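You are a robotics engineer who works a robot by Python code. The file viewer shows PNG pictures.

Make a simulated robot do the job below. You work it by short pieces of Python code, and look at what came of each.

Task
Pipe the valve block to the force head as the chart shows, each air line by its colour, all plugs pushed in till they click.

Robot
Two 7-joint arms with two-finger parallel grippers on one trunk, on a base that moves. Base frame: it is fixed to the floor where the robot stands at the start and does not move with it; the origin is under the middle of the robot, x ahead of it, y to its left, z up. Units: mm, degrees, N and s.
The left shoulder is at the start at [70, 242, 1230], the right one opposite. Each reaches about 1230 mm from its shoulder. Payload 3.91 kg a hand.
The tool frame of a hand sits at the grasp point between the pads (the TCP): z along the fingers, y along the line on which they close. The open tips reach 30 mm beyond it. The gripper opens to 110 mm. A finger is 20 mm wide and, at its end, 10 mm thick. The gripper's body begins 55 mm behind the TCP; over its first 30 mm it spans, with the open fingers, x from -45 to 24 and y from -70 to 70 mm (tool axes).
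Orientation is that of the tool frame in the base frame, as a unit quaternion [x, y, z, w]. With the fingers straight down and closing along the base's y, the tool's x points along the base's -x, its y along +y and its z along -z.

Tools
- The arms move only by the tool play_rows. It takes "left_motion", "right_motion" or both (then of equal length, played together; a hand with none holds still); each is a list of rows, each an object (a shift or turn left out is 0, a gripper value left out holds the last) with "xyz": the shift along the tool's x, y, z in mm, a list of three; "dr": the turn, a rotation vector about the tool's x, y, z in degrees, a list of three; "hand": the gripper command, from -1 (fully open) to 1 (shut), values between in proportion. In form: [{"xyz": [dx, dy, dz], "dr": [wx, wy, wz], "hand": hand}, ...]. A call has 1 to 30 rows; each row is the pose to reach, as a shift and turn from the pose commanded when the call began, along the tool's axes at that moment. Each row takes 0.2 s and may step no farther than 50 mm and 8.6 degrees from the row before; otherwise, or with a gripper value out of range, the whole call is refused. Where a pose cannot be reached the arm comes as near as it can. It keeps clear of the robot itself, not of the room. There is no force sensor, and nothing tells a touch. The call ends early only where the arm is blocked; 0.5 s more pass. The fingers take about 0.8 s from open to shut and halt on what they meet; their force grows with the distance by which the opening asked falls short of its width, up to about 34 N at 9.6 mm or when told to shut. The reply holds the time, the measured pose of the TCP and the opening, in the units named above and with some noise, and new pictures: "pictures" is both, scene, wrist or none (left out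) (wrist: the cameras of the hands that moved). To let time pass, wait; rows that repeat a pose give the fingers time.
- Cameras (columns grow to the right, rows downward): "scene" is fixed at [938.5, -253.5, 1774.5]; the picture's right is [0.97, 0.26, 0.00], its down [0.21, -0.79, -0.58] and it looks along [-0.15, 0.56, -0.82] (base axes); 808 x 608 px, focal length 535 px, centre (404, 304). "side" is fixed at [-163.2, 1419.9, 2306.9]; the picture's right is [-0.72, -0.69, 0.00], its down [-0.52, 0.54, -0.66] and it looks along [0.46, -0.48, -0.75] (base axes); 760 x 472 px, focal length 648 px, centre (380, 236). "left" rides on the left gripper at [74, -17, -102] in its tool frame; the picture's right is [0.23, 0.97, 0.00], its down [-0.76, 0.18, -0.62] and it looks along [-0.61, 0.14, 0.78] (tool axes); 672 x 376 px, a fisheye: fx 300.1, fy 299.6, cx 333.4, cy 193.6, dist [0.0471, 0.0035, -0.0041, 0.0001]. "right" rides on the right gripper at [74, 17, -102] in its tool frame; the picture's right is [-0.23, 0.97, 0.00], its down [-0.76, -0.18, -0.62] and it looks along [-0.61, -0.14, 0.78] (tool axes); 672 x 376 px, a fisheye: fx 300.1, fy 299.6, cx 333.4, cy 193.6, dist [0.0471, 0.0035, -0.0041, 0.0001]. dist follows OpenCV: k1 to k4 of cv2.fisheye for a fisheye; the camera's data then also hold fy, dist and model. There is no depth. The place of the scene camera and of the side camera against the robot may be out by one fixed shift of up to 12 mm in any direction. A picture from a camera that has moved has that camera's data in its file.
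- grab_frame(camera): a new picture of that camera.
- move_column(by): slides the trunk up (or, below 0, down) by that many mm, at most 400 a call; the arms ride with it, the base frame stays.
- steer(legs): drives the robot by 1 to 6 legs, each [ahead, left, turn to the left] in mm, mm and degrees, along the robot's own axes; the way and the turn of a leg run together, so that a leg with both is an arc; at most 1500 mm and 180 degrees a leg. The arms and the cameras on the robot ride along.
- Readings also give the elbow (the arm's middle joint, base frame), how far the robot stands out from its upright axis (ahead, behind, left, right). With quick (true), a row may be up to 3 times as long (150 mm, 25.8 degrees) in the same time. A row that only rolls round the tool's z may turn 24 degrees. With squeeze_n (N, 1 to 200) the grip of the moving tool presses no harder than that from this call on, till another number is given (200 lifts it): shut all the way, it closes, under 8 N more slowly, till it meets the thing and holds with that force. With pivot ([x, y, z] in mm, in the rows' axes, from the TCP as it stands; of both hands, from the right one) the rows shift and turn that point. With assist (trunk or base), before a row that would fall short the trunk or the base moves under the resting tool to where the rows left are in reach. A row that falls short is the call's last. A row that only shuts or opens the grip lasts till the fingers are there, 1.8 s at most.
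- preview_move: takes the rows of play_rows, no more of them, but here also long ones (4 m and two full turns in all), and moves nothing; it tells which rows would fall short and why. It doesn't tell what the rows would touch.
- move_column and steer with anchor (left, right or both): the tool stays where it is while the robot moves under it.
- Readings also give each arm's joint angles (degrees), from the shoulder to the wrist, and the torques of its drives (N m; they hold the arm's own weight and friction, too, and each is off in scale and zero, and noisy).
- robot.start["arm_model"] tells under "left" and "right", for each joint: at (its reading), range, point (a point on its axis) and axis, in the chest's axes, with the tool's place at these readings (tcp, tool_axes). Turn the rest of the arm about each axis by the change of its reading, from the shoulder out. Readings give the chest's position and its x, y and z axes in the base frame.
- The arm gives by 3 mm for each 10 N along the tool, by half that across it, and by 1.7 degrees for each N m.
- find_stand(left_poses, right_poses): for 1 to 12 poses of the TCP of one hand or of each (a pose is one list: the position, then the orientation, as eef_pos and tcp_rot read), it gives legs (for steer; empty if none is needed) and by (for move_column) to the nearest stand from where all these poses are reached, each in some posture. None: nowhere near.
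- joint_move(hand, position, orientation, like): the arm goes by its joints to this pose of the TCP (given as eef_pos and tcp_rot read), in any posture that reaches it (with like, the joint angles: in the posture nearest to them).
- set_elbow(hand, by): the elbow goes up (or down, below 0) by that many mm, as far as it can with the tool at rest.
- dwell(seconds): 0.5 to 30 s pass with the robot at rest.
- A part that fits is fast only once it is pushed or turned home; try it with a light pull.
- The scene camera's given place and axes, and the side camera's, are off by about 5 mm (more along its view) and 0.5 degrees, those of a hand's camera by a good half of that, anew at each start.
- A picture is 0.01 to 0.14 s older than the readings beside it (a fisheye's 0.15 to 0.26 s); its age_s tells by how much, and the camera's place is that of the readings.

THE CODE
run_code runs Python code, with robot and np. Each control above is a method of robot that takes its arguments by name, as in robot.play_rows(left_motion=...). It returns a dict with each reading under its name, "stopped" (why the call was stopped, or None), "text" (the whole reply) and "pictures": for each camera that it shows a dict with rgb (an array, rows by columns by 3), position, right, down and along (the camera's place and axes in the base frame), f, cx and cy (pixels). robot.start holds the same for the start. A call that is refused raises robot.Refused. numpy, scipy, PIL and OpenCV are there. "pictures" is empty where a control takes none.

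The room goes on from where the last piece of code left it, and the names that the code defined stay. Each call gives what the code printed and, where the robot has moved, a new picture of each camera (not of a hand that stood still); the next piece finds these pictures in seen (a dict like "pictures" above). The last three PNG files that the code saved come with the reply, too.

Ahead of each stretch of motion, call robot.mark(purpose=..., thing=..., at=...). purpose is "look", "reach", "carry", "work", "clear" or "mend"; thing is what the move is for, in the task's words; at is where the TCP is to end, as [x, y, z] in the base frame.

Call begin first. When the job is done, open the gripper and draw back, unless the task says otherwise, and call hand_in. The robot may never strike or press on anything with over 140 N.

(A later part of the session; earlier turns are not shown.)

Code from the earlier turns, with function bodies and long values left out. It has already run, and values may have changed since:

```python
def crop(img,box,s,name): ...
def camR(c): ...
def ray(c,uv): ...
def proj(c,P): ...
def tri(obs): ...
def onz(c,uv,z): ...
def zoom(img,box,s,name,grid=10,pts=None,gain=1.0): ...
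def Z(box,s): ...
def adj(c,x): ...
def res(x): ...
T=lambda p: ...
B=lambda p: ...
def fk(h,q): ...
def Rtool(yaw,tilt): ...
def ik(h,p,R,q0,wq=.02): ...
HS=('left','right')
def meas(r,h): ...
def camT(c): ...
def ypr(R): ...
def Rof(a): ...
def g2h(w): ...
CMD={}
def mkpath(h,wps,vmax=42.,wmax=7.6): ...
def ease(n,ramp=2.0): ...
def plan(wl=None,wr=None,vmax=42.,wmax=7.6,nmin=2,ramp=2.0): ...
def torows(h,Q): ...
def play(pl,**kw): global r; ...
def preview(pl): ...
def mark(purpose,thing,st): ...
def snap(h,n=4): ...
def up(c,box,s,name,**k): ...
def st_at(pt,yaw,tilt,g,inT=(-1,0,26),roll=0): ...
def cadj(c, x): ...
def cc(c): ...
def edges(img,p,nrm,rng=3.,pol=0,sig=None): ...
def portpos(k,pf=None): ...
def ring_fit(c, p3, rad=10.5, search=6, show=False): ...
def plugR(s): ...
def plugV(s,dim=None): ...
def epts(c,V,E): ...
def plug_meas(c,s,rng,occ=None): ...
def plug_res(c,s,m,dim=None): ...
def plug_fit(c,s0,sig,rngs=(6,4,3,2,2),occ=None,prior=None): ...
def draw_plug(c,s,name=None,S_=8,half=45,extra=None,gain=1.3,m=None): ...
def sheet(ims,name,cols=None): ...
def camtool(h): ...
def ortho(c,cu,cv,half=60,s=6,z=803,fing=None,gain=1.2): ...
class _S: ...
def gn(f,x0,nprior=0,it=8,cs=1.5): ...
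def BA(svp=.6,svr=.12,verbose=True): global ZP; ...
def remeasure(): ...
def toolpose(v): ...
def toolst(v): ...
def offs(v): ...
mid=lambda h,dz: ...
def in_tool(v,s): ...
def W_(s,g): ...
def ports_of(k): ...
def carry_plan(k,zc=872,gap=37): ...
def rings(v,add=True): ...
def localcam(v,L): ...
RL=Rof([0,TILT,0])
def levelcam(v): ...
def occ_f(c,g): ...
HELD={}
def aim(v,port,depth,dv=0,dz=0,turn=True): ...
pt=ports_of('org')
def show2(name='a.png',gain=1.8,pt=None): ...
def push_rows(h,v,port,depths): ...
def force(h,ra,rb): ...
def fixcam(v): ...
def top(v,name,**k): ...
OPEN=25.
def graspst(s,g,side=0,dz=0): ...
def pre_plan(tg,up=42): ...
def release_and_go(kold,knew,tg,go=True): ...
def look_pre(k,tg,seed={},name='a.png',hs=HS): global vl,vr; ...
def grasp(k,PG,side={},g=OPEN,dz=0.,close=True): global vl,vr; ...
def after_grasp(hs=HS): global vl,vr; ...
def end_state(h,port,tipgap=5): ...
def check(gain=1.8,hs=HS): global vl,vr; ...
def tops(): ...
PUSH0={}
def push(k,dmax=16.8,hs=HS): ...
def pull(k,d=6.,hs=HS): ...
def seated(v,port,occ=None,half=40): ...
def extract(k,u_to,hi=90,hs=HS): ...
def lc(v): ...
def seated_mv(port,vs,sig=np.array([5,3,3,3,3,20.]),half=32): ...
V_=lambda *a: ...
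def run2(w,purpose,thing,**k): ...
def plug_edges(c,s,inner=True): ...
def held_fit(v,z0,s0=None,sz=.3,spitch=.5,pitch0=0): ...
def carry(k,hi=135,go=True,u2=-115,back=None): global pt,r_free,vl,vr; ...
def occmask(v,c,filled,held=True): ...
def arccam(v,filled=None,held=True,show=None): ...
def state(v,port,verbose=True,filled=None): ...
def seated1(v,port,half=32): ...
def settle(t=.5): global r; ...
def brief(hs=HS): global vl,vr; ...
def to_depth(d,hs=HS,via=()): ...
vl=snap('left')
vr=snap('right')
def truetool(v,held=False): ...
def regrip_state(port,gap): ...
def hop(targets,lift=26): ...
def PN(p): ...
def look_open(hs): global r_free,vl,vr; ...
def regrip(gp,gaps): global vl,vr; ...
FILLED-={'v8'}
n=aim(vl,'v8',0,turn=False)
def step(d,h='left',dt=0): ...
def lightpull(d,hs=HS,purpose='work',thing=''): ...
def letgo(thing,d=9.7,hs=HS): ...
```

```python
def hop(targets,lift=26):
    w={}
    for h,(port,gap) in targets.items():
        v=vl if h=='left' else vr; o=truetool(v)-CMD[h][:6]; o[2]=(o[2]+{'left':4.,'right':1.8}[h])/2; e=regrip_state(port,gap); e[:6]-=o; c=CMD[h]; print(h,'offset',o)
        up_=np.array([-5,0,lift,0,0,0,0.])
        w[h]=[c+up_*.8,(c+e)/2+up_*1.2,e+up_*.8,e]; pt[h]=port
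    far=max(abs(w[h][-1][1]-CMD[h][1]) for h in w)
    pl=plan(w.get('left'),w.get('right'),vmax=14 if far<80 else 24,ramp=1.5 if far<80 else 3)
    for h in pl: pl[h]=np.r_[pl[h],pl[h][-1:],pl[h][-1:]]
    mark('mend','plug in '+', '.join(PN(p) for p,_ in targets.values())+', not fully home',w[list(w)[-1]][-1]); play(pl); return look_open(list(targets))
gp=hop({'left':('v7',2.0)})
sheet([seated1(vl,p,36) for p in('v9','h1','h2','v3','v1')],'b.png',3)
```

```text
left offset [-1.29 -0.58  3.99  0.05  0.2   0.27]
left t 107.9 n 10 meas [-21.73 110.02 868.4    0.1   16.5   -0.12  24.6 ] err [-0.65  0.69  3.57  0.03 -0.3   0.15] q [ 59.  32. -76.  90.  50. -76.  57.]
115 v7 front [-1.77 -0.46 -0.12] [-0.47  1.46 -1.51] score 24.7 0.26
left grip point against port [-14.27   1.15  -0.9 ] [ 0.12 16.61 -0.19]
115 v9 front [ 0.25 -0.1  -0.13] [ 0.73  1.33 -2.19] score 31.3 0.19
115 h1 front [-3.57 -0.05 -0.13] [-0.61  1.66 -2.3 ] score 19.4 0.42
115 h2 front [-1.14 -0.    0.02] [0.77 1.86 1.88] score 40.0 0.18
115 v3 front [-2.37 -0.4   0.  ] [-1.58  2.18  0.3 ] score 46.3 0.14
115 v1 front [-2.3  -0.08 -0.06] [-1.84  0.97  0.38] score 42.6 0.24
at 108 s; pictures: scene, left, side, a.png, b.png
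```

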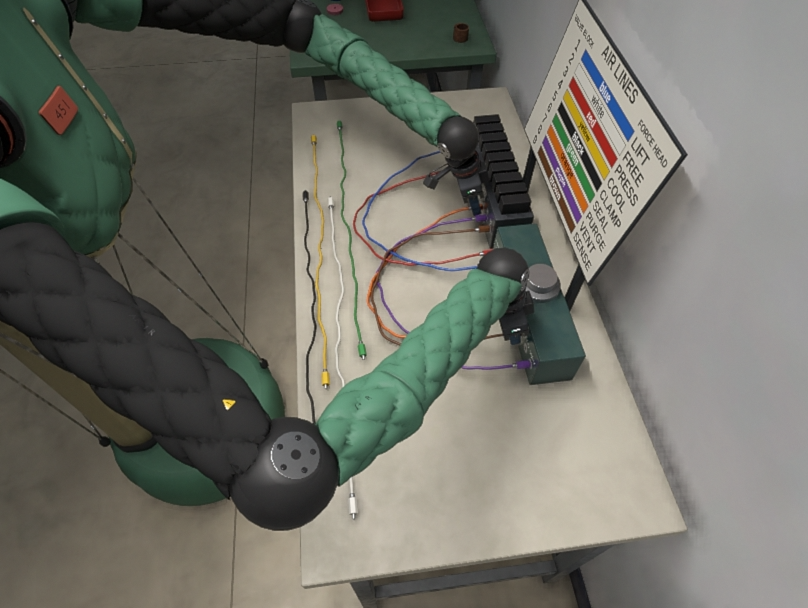

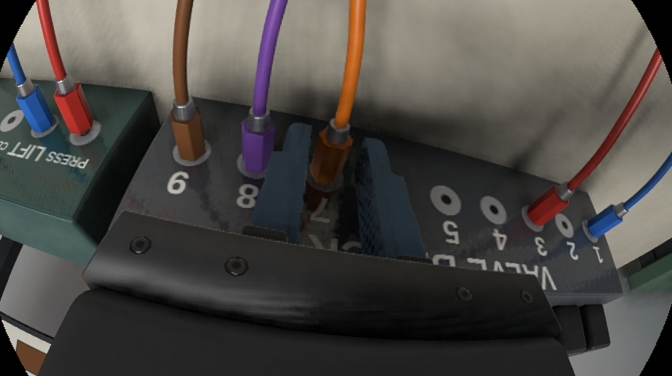

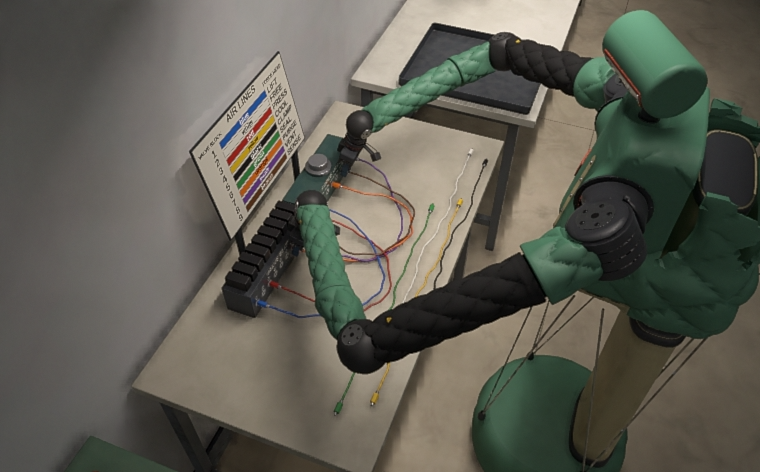

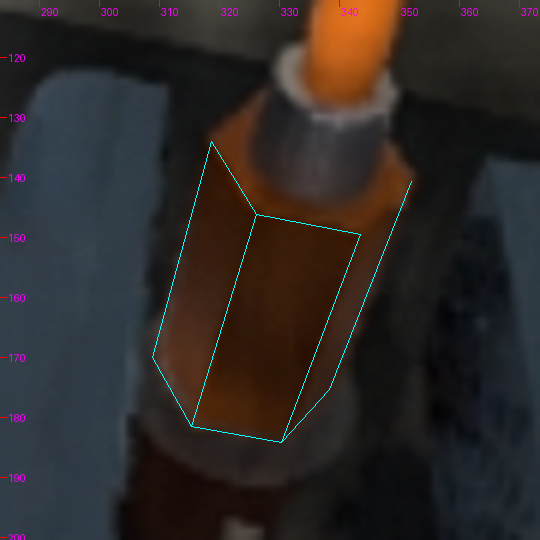

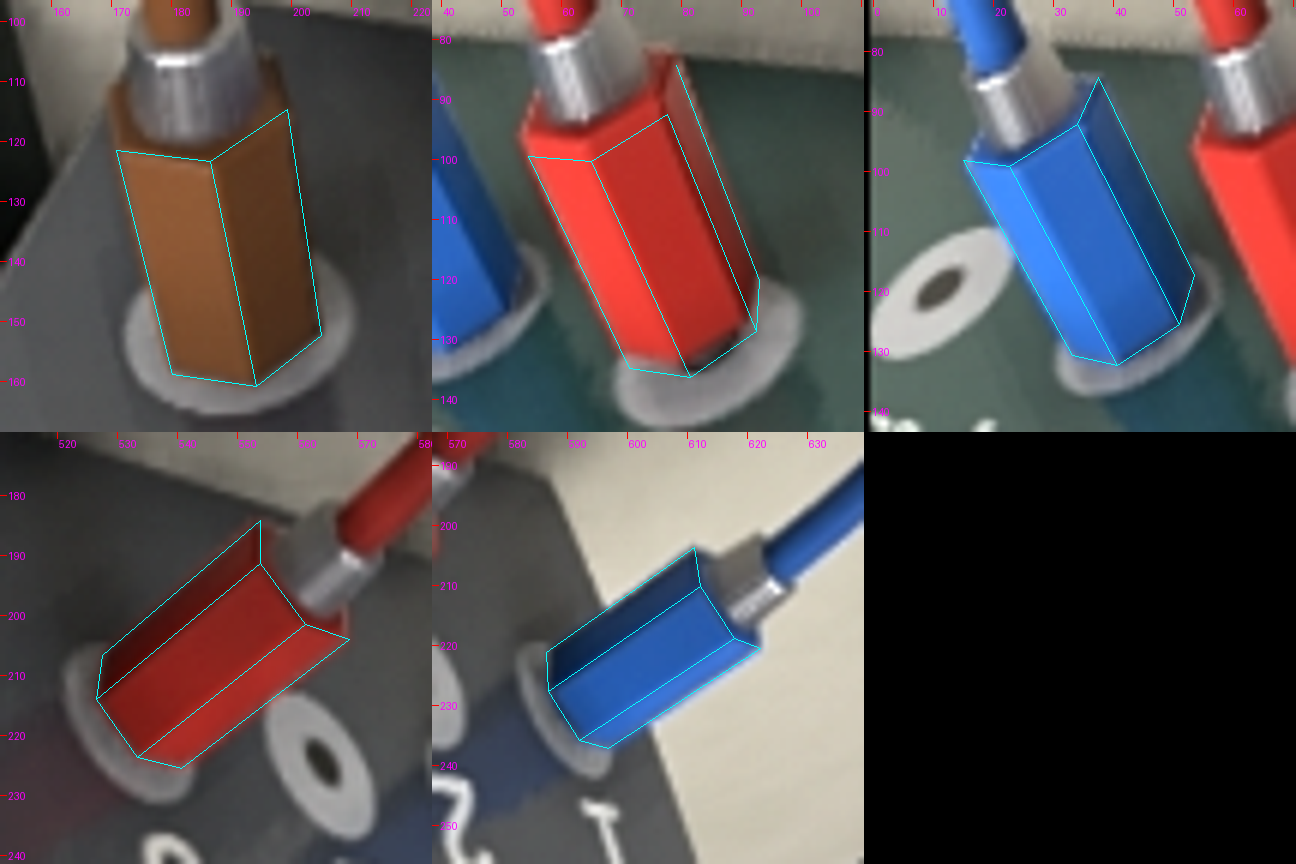

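```python
vr=snap('right')
gp.update(hop({'right':('h9',1.2)}))
sheet([seated1(vr,p,36) for p in('h7','h5')],'b.png',3)
```

```text
right offset [-2.84 -1.76  1.18  0.01  0.11  0.07]
right t 110.7 n 12 meas [ -21.07 -322.9   868.7    -0.03   16.64   -0.01   24.3 ] err [-3.21 -1.42  1.06 -0.14 -0.25  0.06] q [  67.   49.  -88.   91. -119.   63. -131.]
117 h9 front [-0.94  0.15 -0.06] [ 0.67  1.74 -0.3 ] score 20.3 0.24
right grip point against port [-15.3   -0.02   0.76] [-0.02 16.84 -0.01]
117 h7 front [ 0.24  0.21 -0.31] [-0.23  0.65  1.57] score 32.2 0.15
117 h5 front [-0.65 -0.19 -0.13] [ 1.4   2.18 -1.64] score 34.7 0.21
at 111 s; pictures: scene, right, side, a.png, b.png
```

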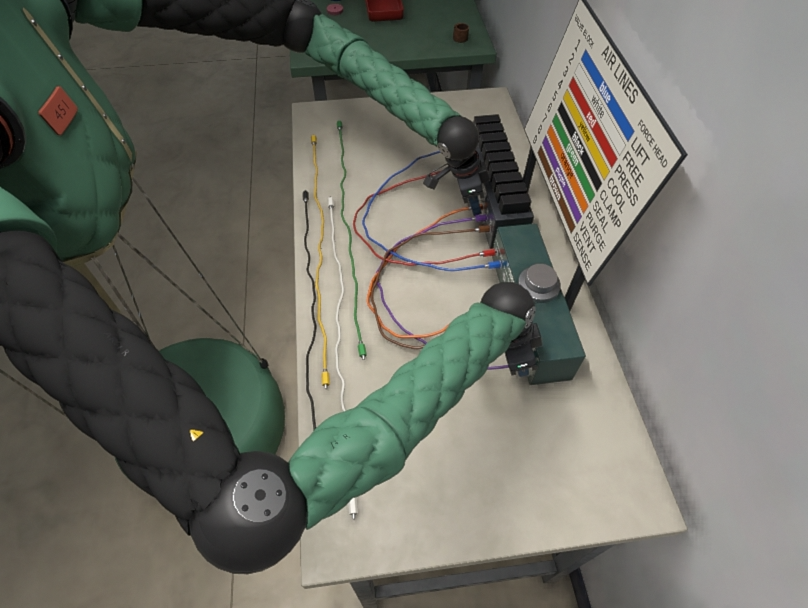

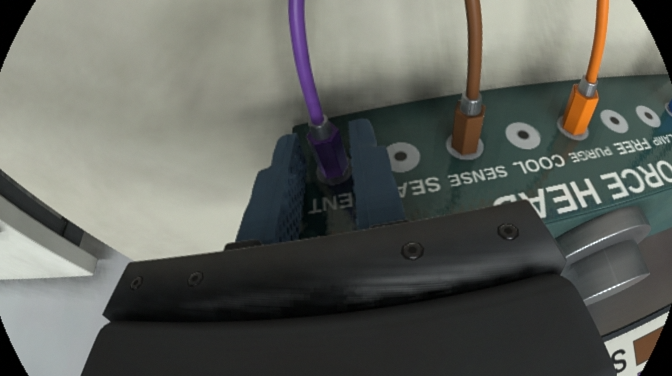

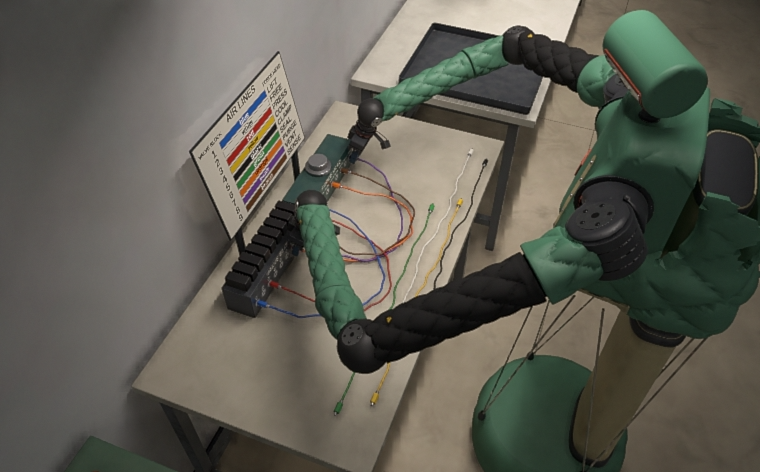

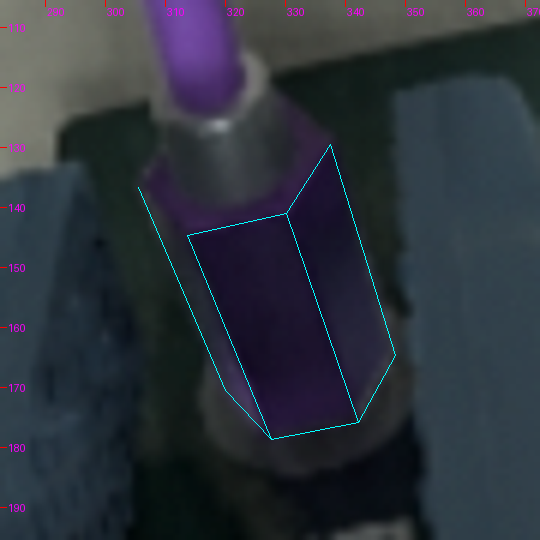

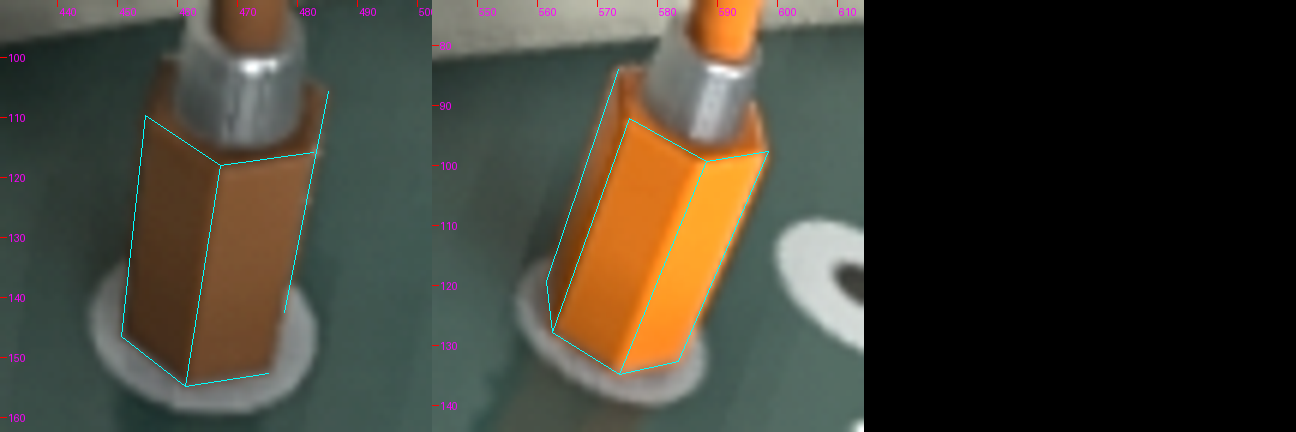

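```python
def repress(gp,gaps,over={'left':5.8,'right':6.3}):
    global vl,vr
    pl={}
    for h,g in gp.items():
        e=CMD[h].copy(); e[:3]+=np.array([-13-gaps[h]-.5,0,-.6])-g; c=W_(e,0); D=gaps[h]+.2+over[h]
        pl[h]=np.array([e,e,c]+[c+[D*f,0,0,0,-1.0*min(1,2*f),0,0] for f in(.33,.66,1,1,1)]); PUSH0[h]=c+[gaps[h]+.2-10,0,0,0,-1.0,0,0]
        FILLED.discard(pt[h])
    mark('mend','press home the plug in '+', '.join(PN(pt[h]) for h in gp),pl[list(pl)[-1]][-1]); play(pl); ims=[]
    for h in gp:
        v=snap(h)
        if h=='left': vl=v
        else: vr=v
        t=truetool(v); Rw=Rof(t[3:6])@RL.T; ctr=Rw.T@(portpos(pt[h])+[-13,0,-.1]-t[:3])
        s,m,e,c=held_fit(v,ctr[2],sz=.1,pitch0=0.); HELD[h]=s; ims.append(draw_plug(c,s,m=m,gain=1.7,S_=6))
    sheet(ims,'c.png'); brief(list(gp))
repress(gp,{'left':2.0,'right':1.0})
```

```text
left t 113.0 n 8 meas [-20.54 108.99 869.3    0.54  15.07  -0.25  14.3 ] err [-6.22  0.8   4.16  0.48 -0.73  0.02] q [ 59.  32. -76.  88.  52. -77.  56.]
right t 113.0 n 8 meas [ -17.32 -322.72  867.6     0.01   15.02    0.19   14.5 ] err [-7.76 -1.26  1.31 -0.1  -0.86  0.25] q [  67.   48.  -88.   89. -117.   64. -133.]
  left t 113.0 cmd depth 15.8 depth 10.05 lat [0.11 0.  ] ang [0.55 0.24] gap -0.05 slip -0.03 F [18.8 -4.4 -2. ] u -20.5
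  right t 113.0 cmd depth 16.3 depth 10.78 lat [-0.08 -0.07] ang [-0.18 -0.01] gap -0.7 slip -0.04 F [20.1 -0.1 -5.6] u -17.3
at 113 s; pictures: scene, right, left, side, c.png
```

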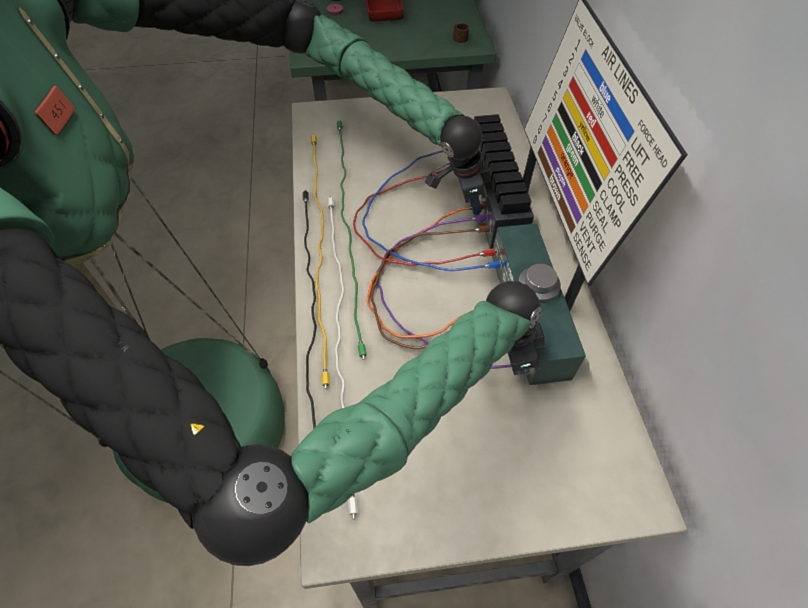

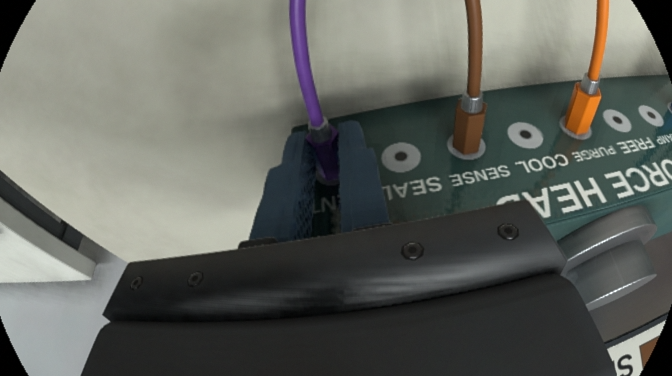

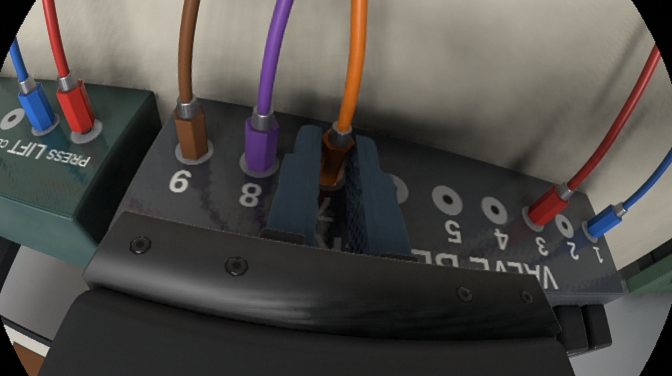

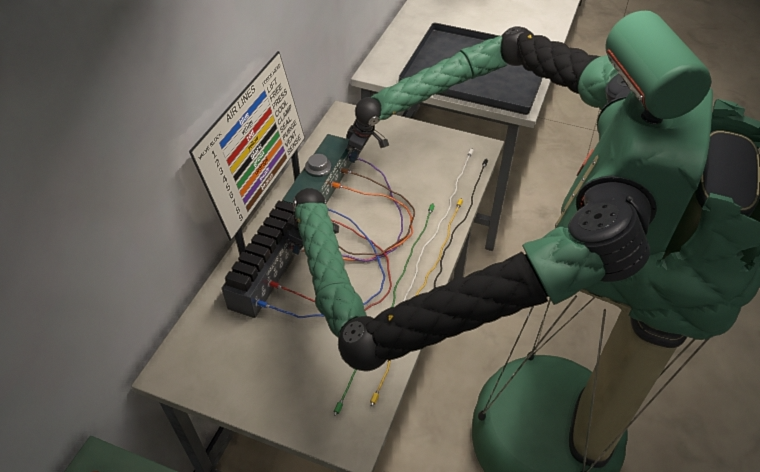

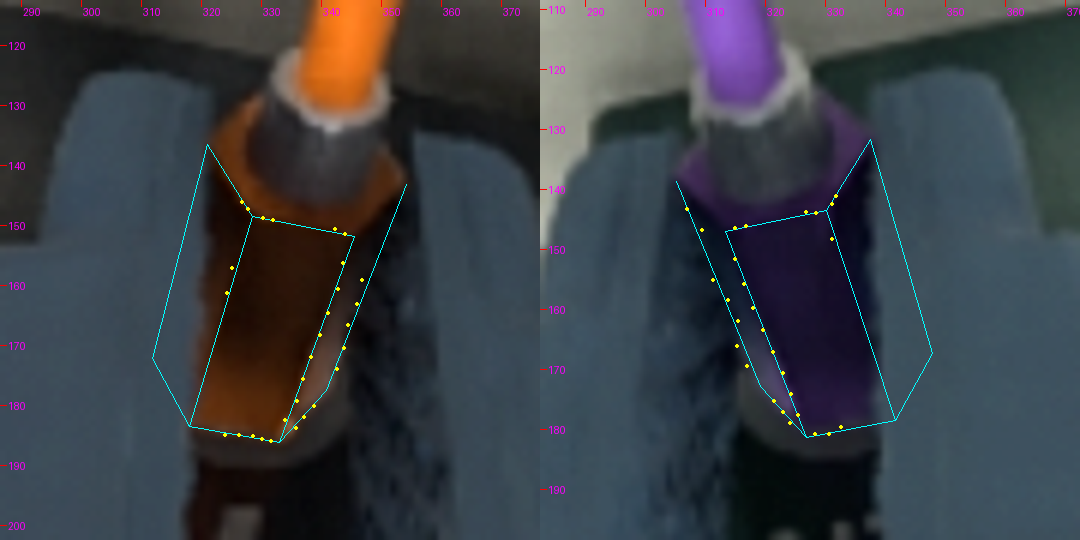

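```python
lightpull(7.,HS,'mend','the plugs in port 7 and VENT')
letgo('the plugs in port 7 and VENT',9.6); _=look_open(HS)
```

```text
left t 113.9 n 4 meas [-20.72 109.6  869.7    0.35  16.01  -0.29  14.3 ] err [ 2.4   1.42  4.56  0.28  0.21 -0.03] q [ 59.  32. -77.  89.  51. -76.  57.]
right t 113.9 n 4 meas [ -17.71 -322.88  867.2     0.03   16.01    0.34   14.5 ] err [ 1.14 -1.42  0.91 -0.08  0.13  0.41] q [  67.   49.  -88.   90. -118.   63. -132.]
  left t 113.9 cmd depth 7.0 depth 9.98 lat [0.16 0.13] ang [0.42 1.23] gap -0.12 slip 0.02 F [-6.6 -0.7 -0.5] u -20.7
  right t 113.9 cmd depth 7.0 depth 10.75 lat [-0.14  0.05] ang [-0.17  1.02] gap -0.8 slip 0.02 F [-3.7 -1.2 -3.5] u -17.7
left t 115.5 n 2 meas [-20.98 108.96 868.1    0.22  15.56  -0.18  24.6 ] err [-0.47  0.77  2.96  0.16 -0.23  0.08] q [ 59.  32. -77.  89.  51. -76.  57.]
right t 115.5 n 2 meas [ -17.94 -323.43  866.6     0.1    16.03   -0.14   24.6 ] err [-1.69 -1.97  0.31 -0.01  0.15 -0.07] q [  67.   48.  -88.   90. -118.   63. -132.]
124 v7 front [-0.01 -0.17 -0.16] [-0.08  1.4  -1.32] score 23.7 0.27
left grip point against port [-14.45  -0.87  -0.83] [ 0.34 15.6  -0.23]
125 h9 front [ 0.07 -0.5  -0.35] [-1.33  0.55 -3.16] score 19.0 0.15
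right grip point against port [-13.11  -0.48  -2.21] [ 0.09 16.   -0.15]
at 115 s; pictures: scene, right, left, side, a.png
```

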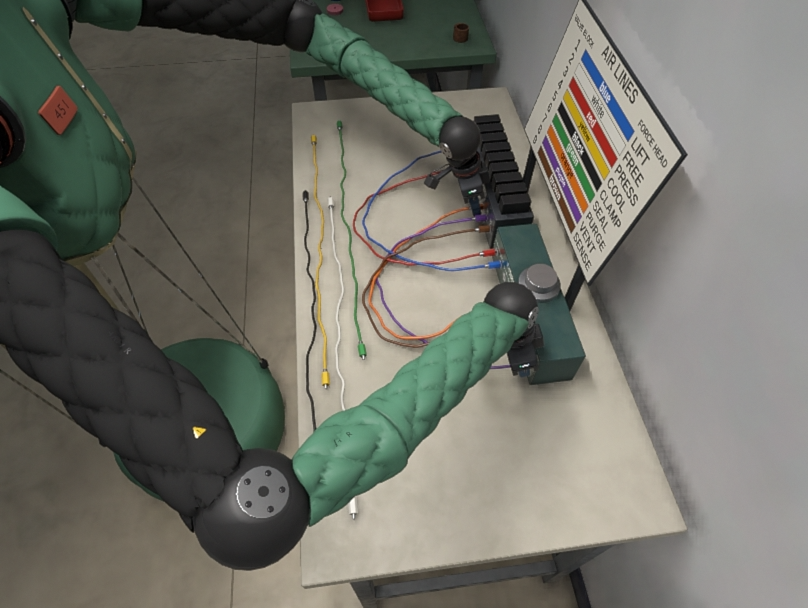

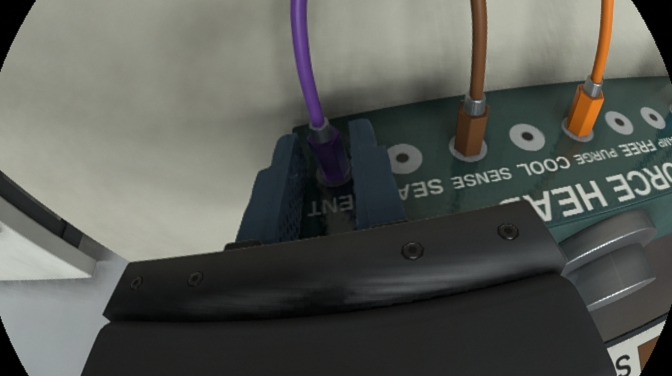

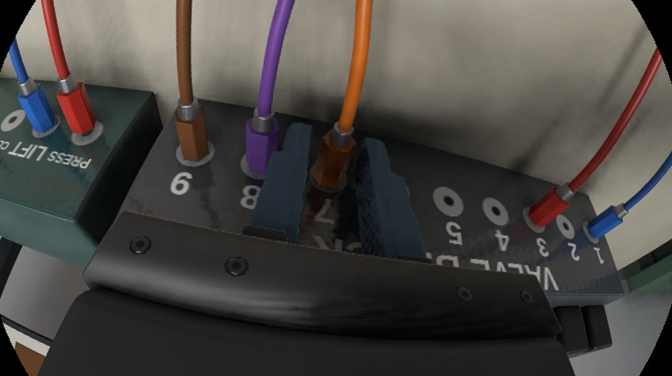

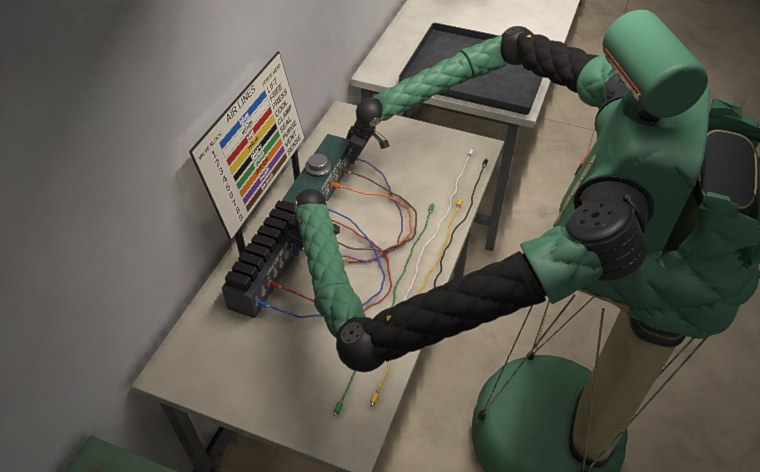

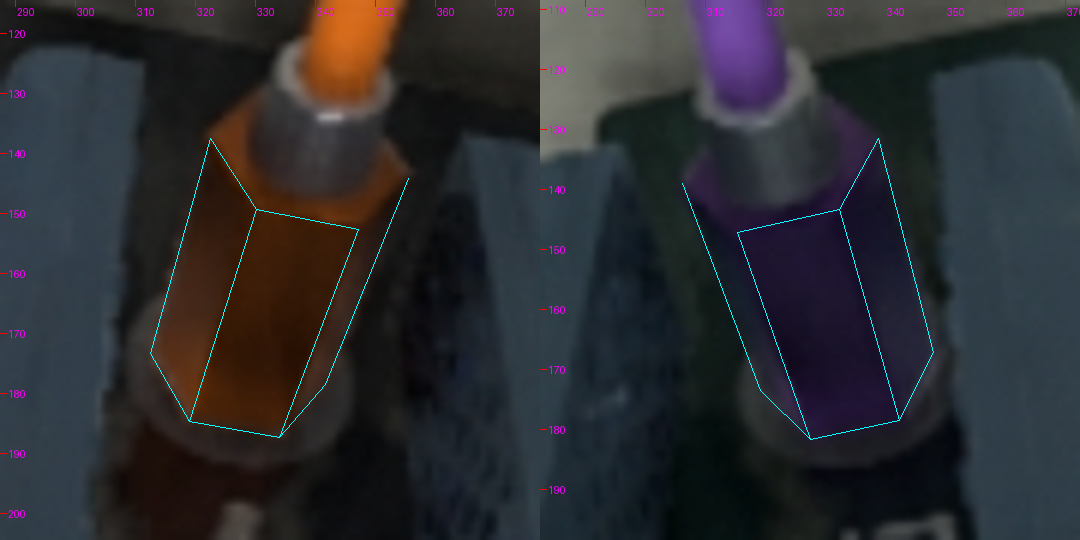

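```python
gp=hop({'left':('v3',2.3),'right':('h5',.8)})
sheet([seated1(vl,p,36) for p in('v7','v8')]+[seated1(vr,p,36) for p in('h7','h9')],'b.png',4)
```

```text
left offset [-0.72 -0.25  3.85  0.27 -0.2   0.03]
right offset [-2.93 -2.21  1.45 -0.02  0.11 -0.09]
left t 119.0 n 13 meas [-23.01 253.87 866.9   -0.24  17.24   0.02  24.6 ] err [-0.75  0.85  1.93 -0.09  0.04  0.06] q [ 58.  44. -74.  92.  53. -71.  49.]
right t 119.0 n 13 meas [ -19.29 -177.94  867.5     0.08   16.92    0.16   24.6 ] err [-1.63 -0.91  0.13 -0.06  0.03  0.07] q [  68.   38.  -90.   90. -123.   67. -121.]
126 v3 front [-2.19 -0.37 -0.17] [-1.72  1.3  -1.18] score 21.3 0.22
left grip point against port [-15.44   0.95  -1.34] [-0.22 17.07  0.06]
127 h5 front [-0.57  0.11 -0.17] [2.46 1.37 1.24] score 18.7 0.14
right grip point against port [-13.2    0.83  -1.65] [ 0.09 17.03  0.11]
126 v7 front [-0.5   0.28  0.14] [1.28 2.55 2.96] score 33.0 0.3
126 v8 front [-0.19  0.16  0.07] [ 1.33  2.11 -1.1 ] score 39.3 0.22
127 h7 front [-0.06 -0.22 -0.1 ] [ 2.18  0.95 -0.81] score 29.5 0.18
127 h9 front [ 0.14 -0.1  -0.15] [ 0.59  1.23 -0.86] score 45.4 0.13
at 119 s; pictures: scene, right, left, side, a.png, b.png
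```

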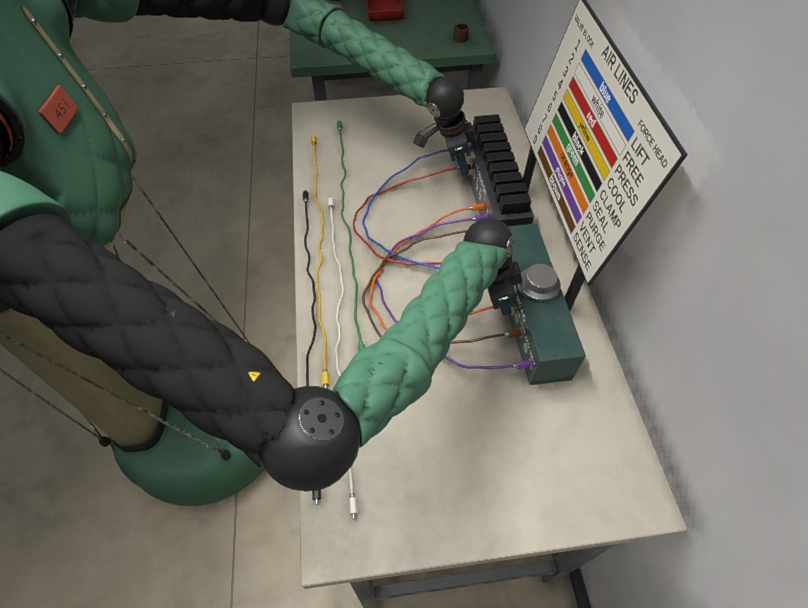

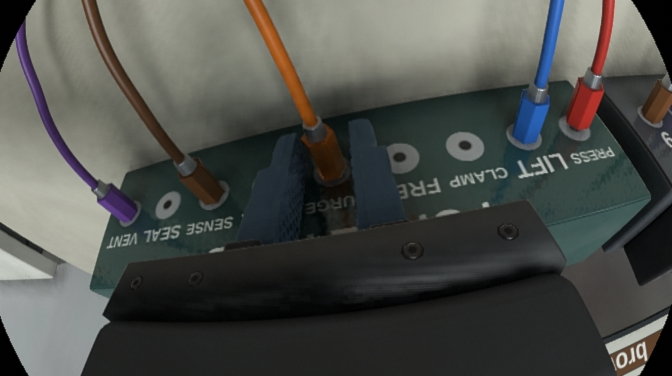

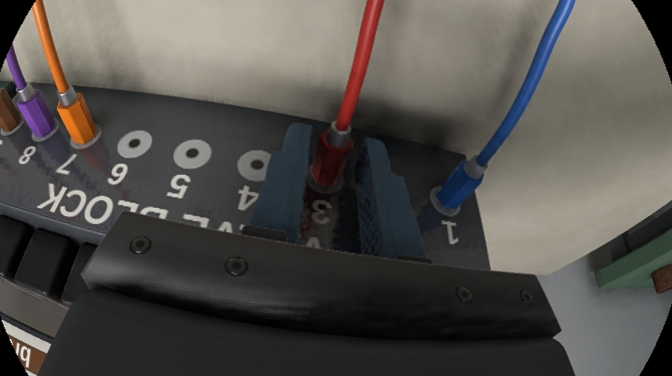

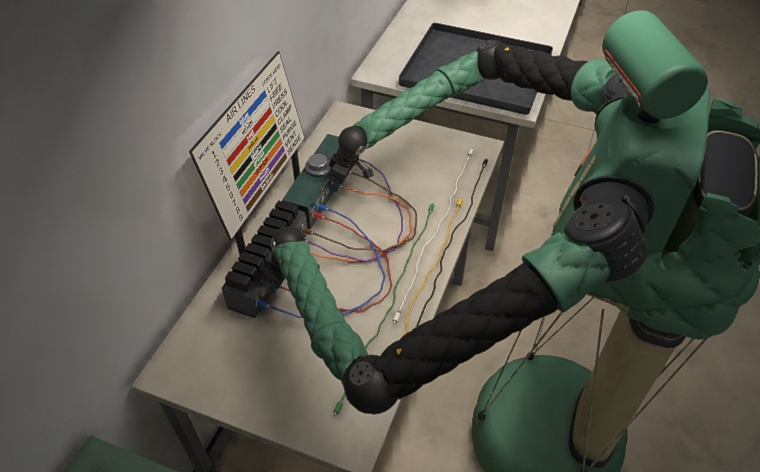

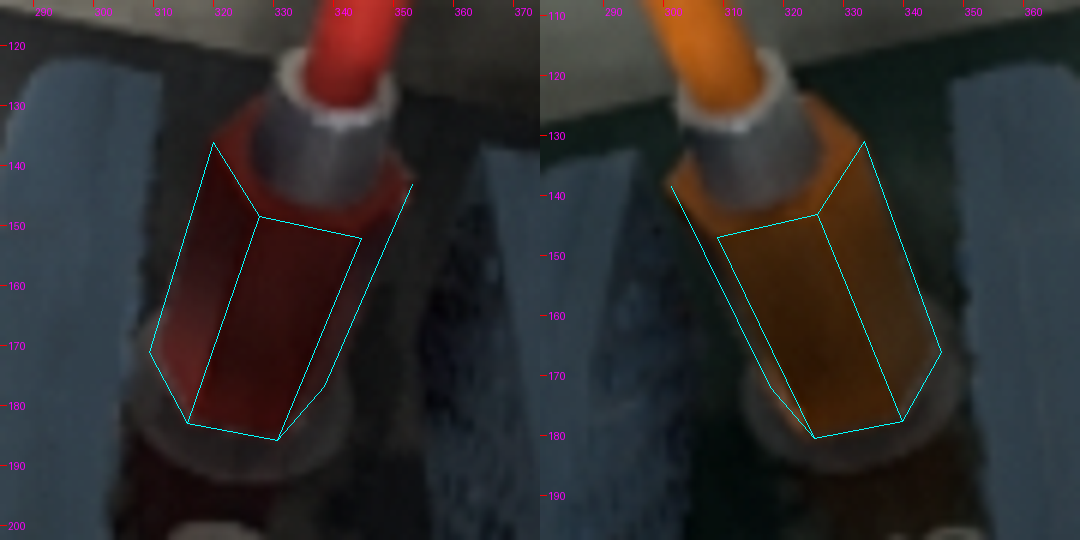

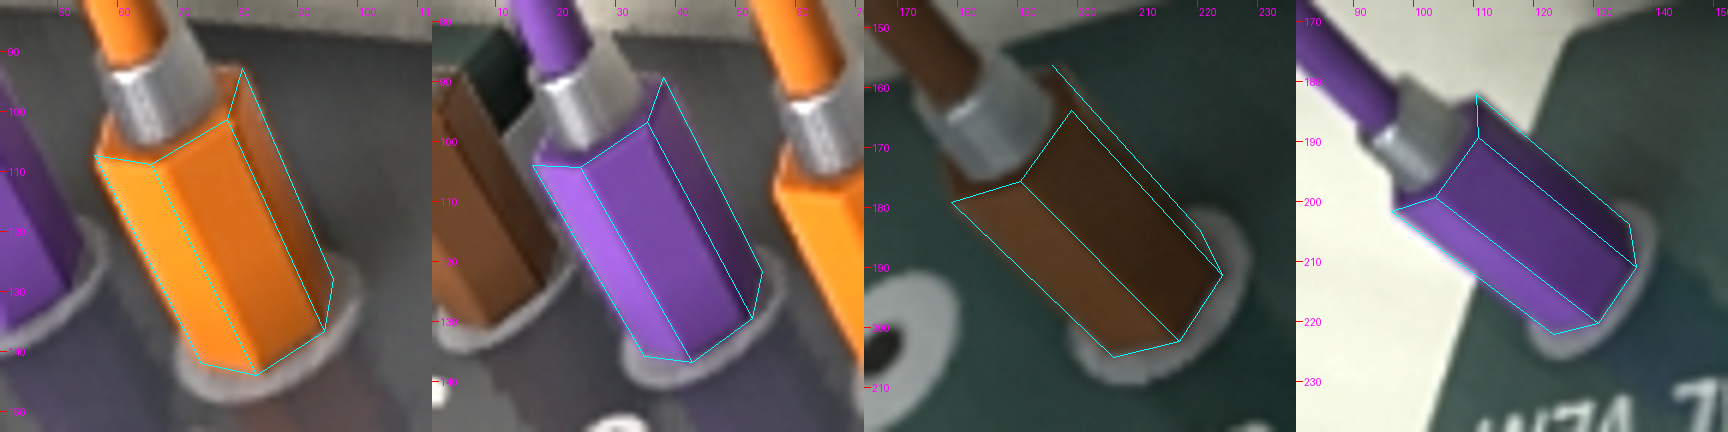

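```python
repress(gp,{'left':2.3,'right':.8},over={'left':6.2,'right':6.6})
```

```text
left t 121.3 n 8 meas [-19.67 253.03 870.2    0.14  15.39   0.21  14.4 ] err [-5.76  0.97  4.48  0.3  -0.81  0.25] q [ 58.  42. -75.  90.  55. -72.  48.]
right t 121.3 n 8 meas [ -18.6  -178.87  870.8     0.28   15.12    0.01   14.4 ] err [-7.43 -1.02  2.38  0.15 -0.76 -0.07] q [  68.   38.  -90.   89. -121.   68. -123.]
  left t 121.3 cmd depth 16.2 depth 9.55 lat [0.02 0.08] ang [0.29 0.41] gap 0.36 slip -0.05 F [19.7 -5.6 -1.3] u -19.7
  right t 121.3 cmd depth 16.6 depth 10.48 lat [-0.27 -0.  ] ang [0.02 0.2 ] gap -0.48 slip -0.01 F [22.6  0.8 -6.3] u -18.6
at 121 s; pictures: scene, right, left, side, c.png
```

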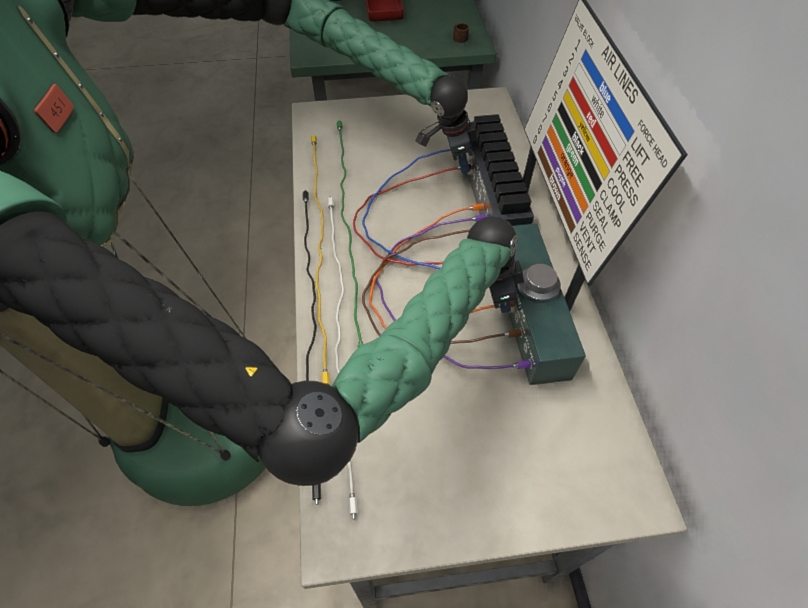

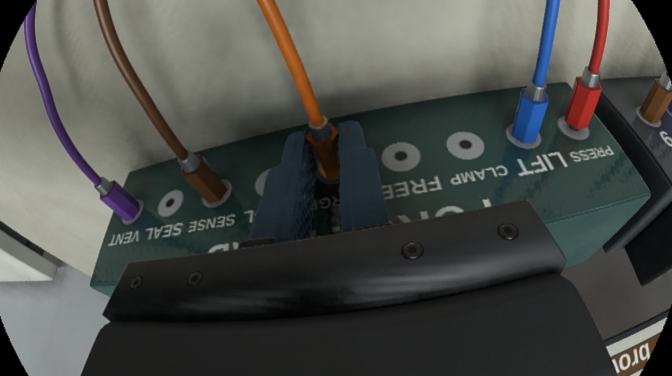

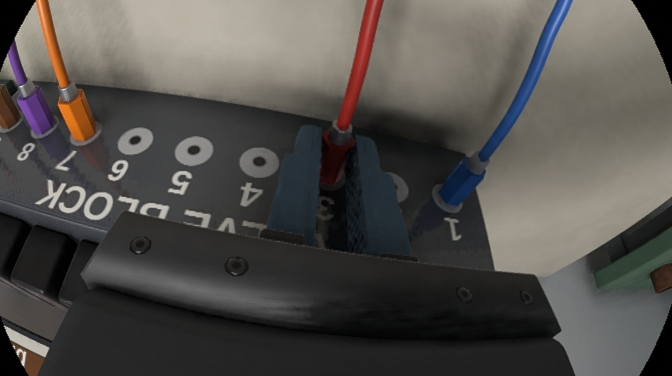

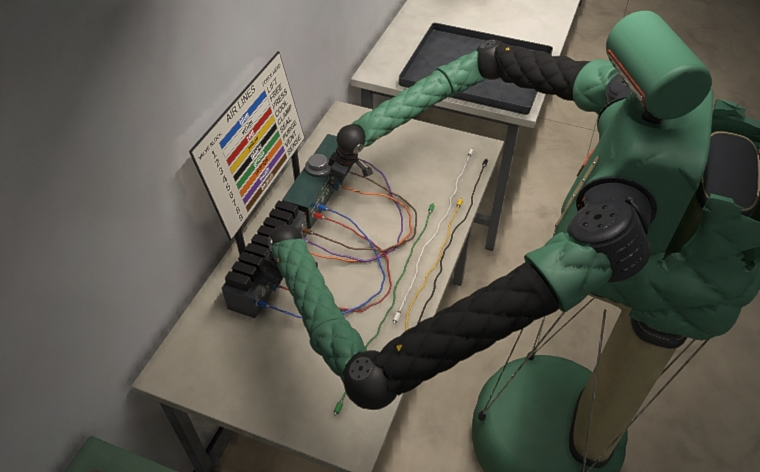

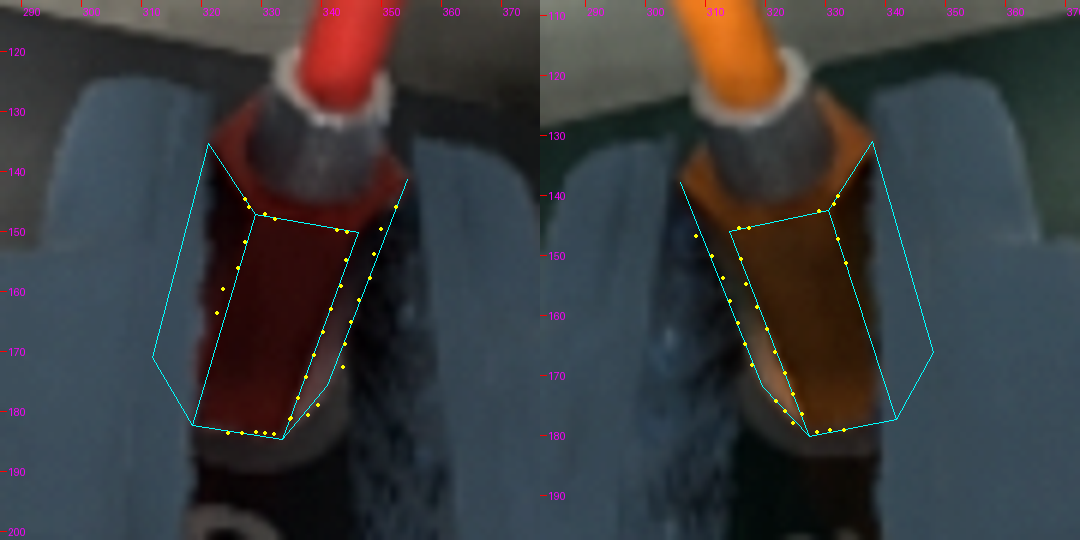

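```python
lightpull({'left':7.3,'right':7.},HS,'mend','the plugs in port 3 and PURGE')
letgo('the plugs in port 3 and PURGE',9.7); _=look_open(HS)
gp=hop({'left':('v1',2.3),'right':('h2',1.0)})
sheet([seated1(vl,p,36) for p in('v3',)]+[seated1(vr,p,36) for p in('h5','v9','v8','v7')],'b.png',3)
```

```text
left t 122.2 n 4 meas [-21.64 251.68 869.3   -0.02  16.28  -0.06  14.4 ] err [ 1.18 -0.38  3.58  0.13  0.08 -0.02] q [ 58.  43. -75.  91.  54. -71.  49.]
right t 122.2 n 4 meas [ -19.23 -179.37  870.1     0.15   16.23    0.28   14.4 ] err [ 1.53 -1.51  1.68  0.02  0.34  0.2 ] q [  68.   38.  -90.   91. -122.   67. -122.]
  left t 122.2 cmd depth 7.3 depth 9.45 lat [0.03 0.21] ang [0.36 1.4 ] gap 0.31 slip -0.02 F [-6.9 -3.1  3.1] u -21.6
  right t 122.2 cmd depth 7.0 depth 10.47 lat [-0.27  0.14] ang [0.03 1.24] gap -0.63 slip -0.03 F [-6.1 -1.3 -3.1] u -19.2
left t 123.2 n 2 meas [-21.55 251.1  869.1    0.21  16.39  -0.11  24.6 ] err [-1.14 -0.96  3.38  0.36  0.19 -0.08] q [ 58.  43. -75.  91.  54. -71.  49.]
right t 123.2 n 2 meas [ -19.06 -179.98  870.4     0.05   15.88    0.25   24.6 ] err [-0.99 -2.13  1.98 -0.09 -0.01  0.16] q [  68.   38.  -90.   90. -122.   68. -122.]
134 v3 front [-0.78  0.24 -0.2 ] [0.78 1.22 1.19] score 26.0 0.13
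left grip point against port [-14.88  -2.12   0.73] [ 0.19 16.42 -0.1 ]
135 h5 front [ 0.53  0.11 -0.31] [0.55 0.63 1.11] score 24.6 0.25
right grip point against port [-15.09  -1.27   1.28] [-0.01 16.04  0.26]
left offset [-1.89 -1.42  4.27  0.34  0.22 -0.07]
right offset [-3.42 -2.78  2.12 -0.15  0.15  0.17]
left t 126.0 n 12 meas [-22.66 326.08 867.4    0.06  16.94   0.27  24.6 ] err [-1.43 -0.09  2.85  0.29  0.16  0.21] q [ 57.  48. -74.  91.  56. -68.  44.]
right t 126.0 n 12 meas [-19.74 -69.59 868.5   -0.04  16.77   0.08  24.6 ] err [-2.14 -1.13  1.8  -0.31 -0.08  0.25] q [  68.   29.  -90.   88. -125.   70. -115.]
136 v1 front [-2.26  0.38 -0.56] [ 0.88 -0.47  0.77] score 25.2 0.18
left grip point against port [-14.59   1.44  -0.99] [ 0.09 16.98  0.16]
137 h2 front [-0.85  0.46 -0.15] [0.56 1.46 2.74] score 19.7 0.16
right grip point against port [-13.3    1.68  -0.44] [ 0.05 16.83 -0.  ]
136 v3 front [-0.8   0.25  0.19] [ 1.65  2.86 -2.24] score 34.8 0.16
137 h5 front [-0.05  0.05 -0.15] [0.54 1.26 0.95] score 34.9 0.25
137 v9 front [ 0.22  0.35 -0.15] [-0.95  0.92  2.78] score 31.2 0.15
137 v8 front [-0.3  -0.31  0.05] [-1.06  2.31 -1.09] score 34.3 0.26
137 v7 front [-0.37 -0.49 -0.02] [-0.88  2.38  1.39] score 38.6 0.27
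at 126 s; pictures: scene, right, left, side, a.png, b.png
```

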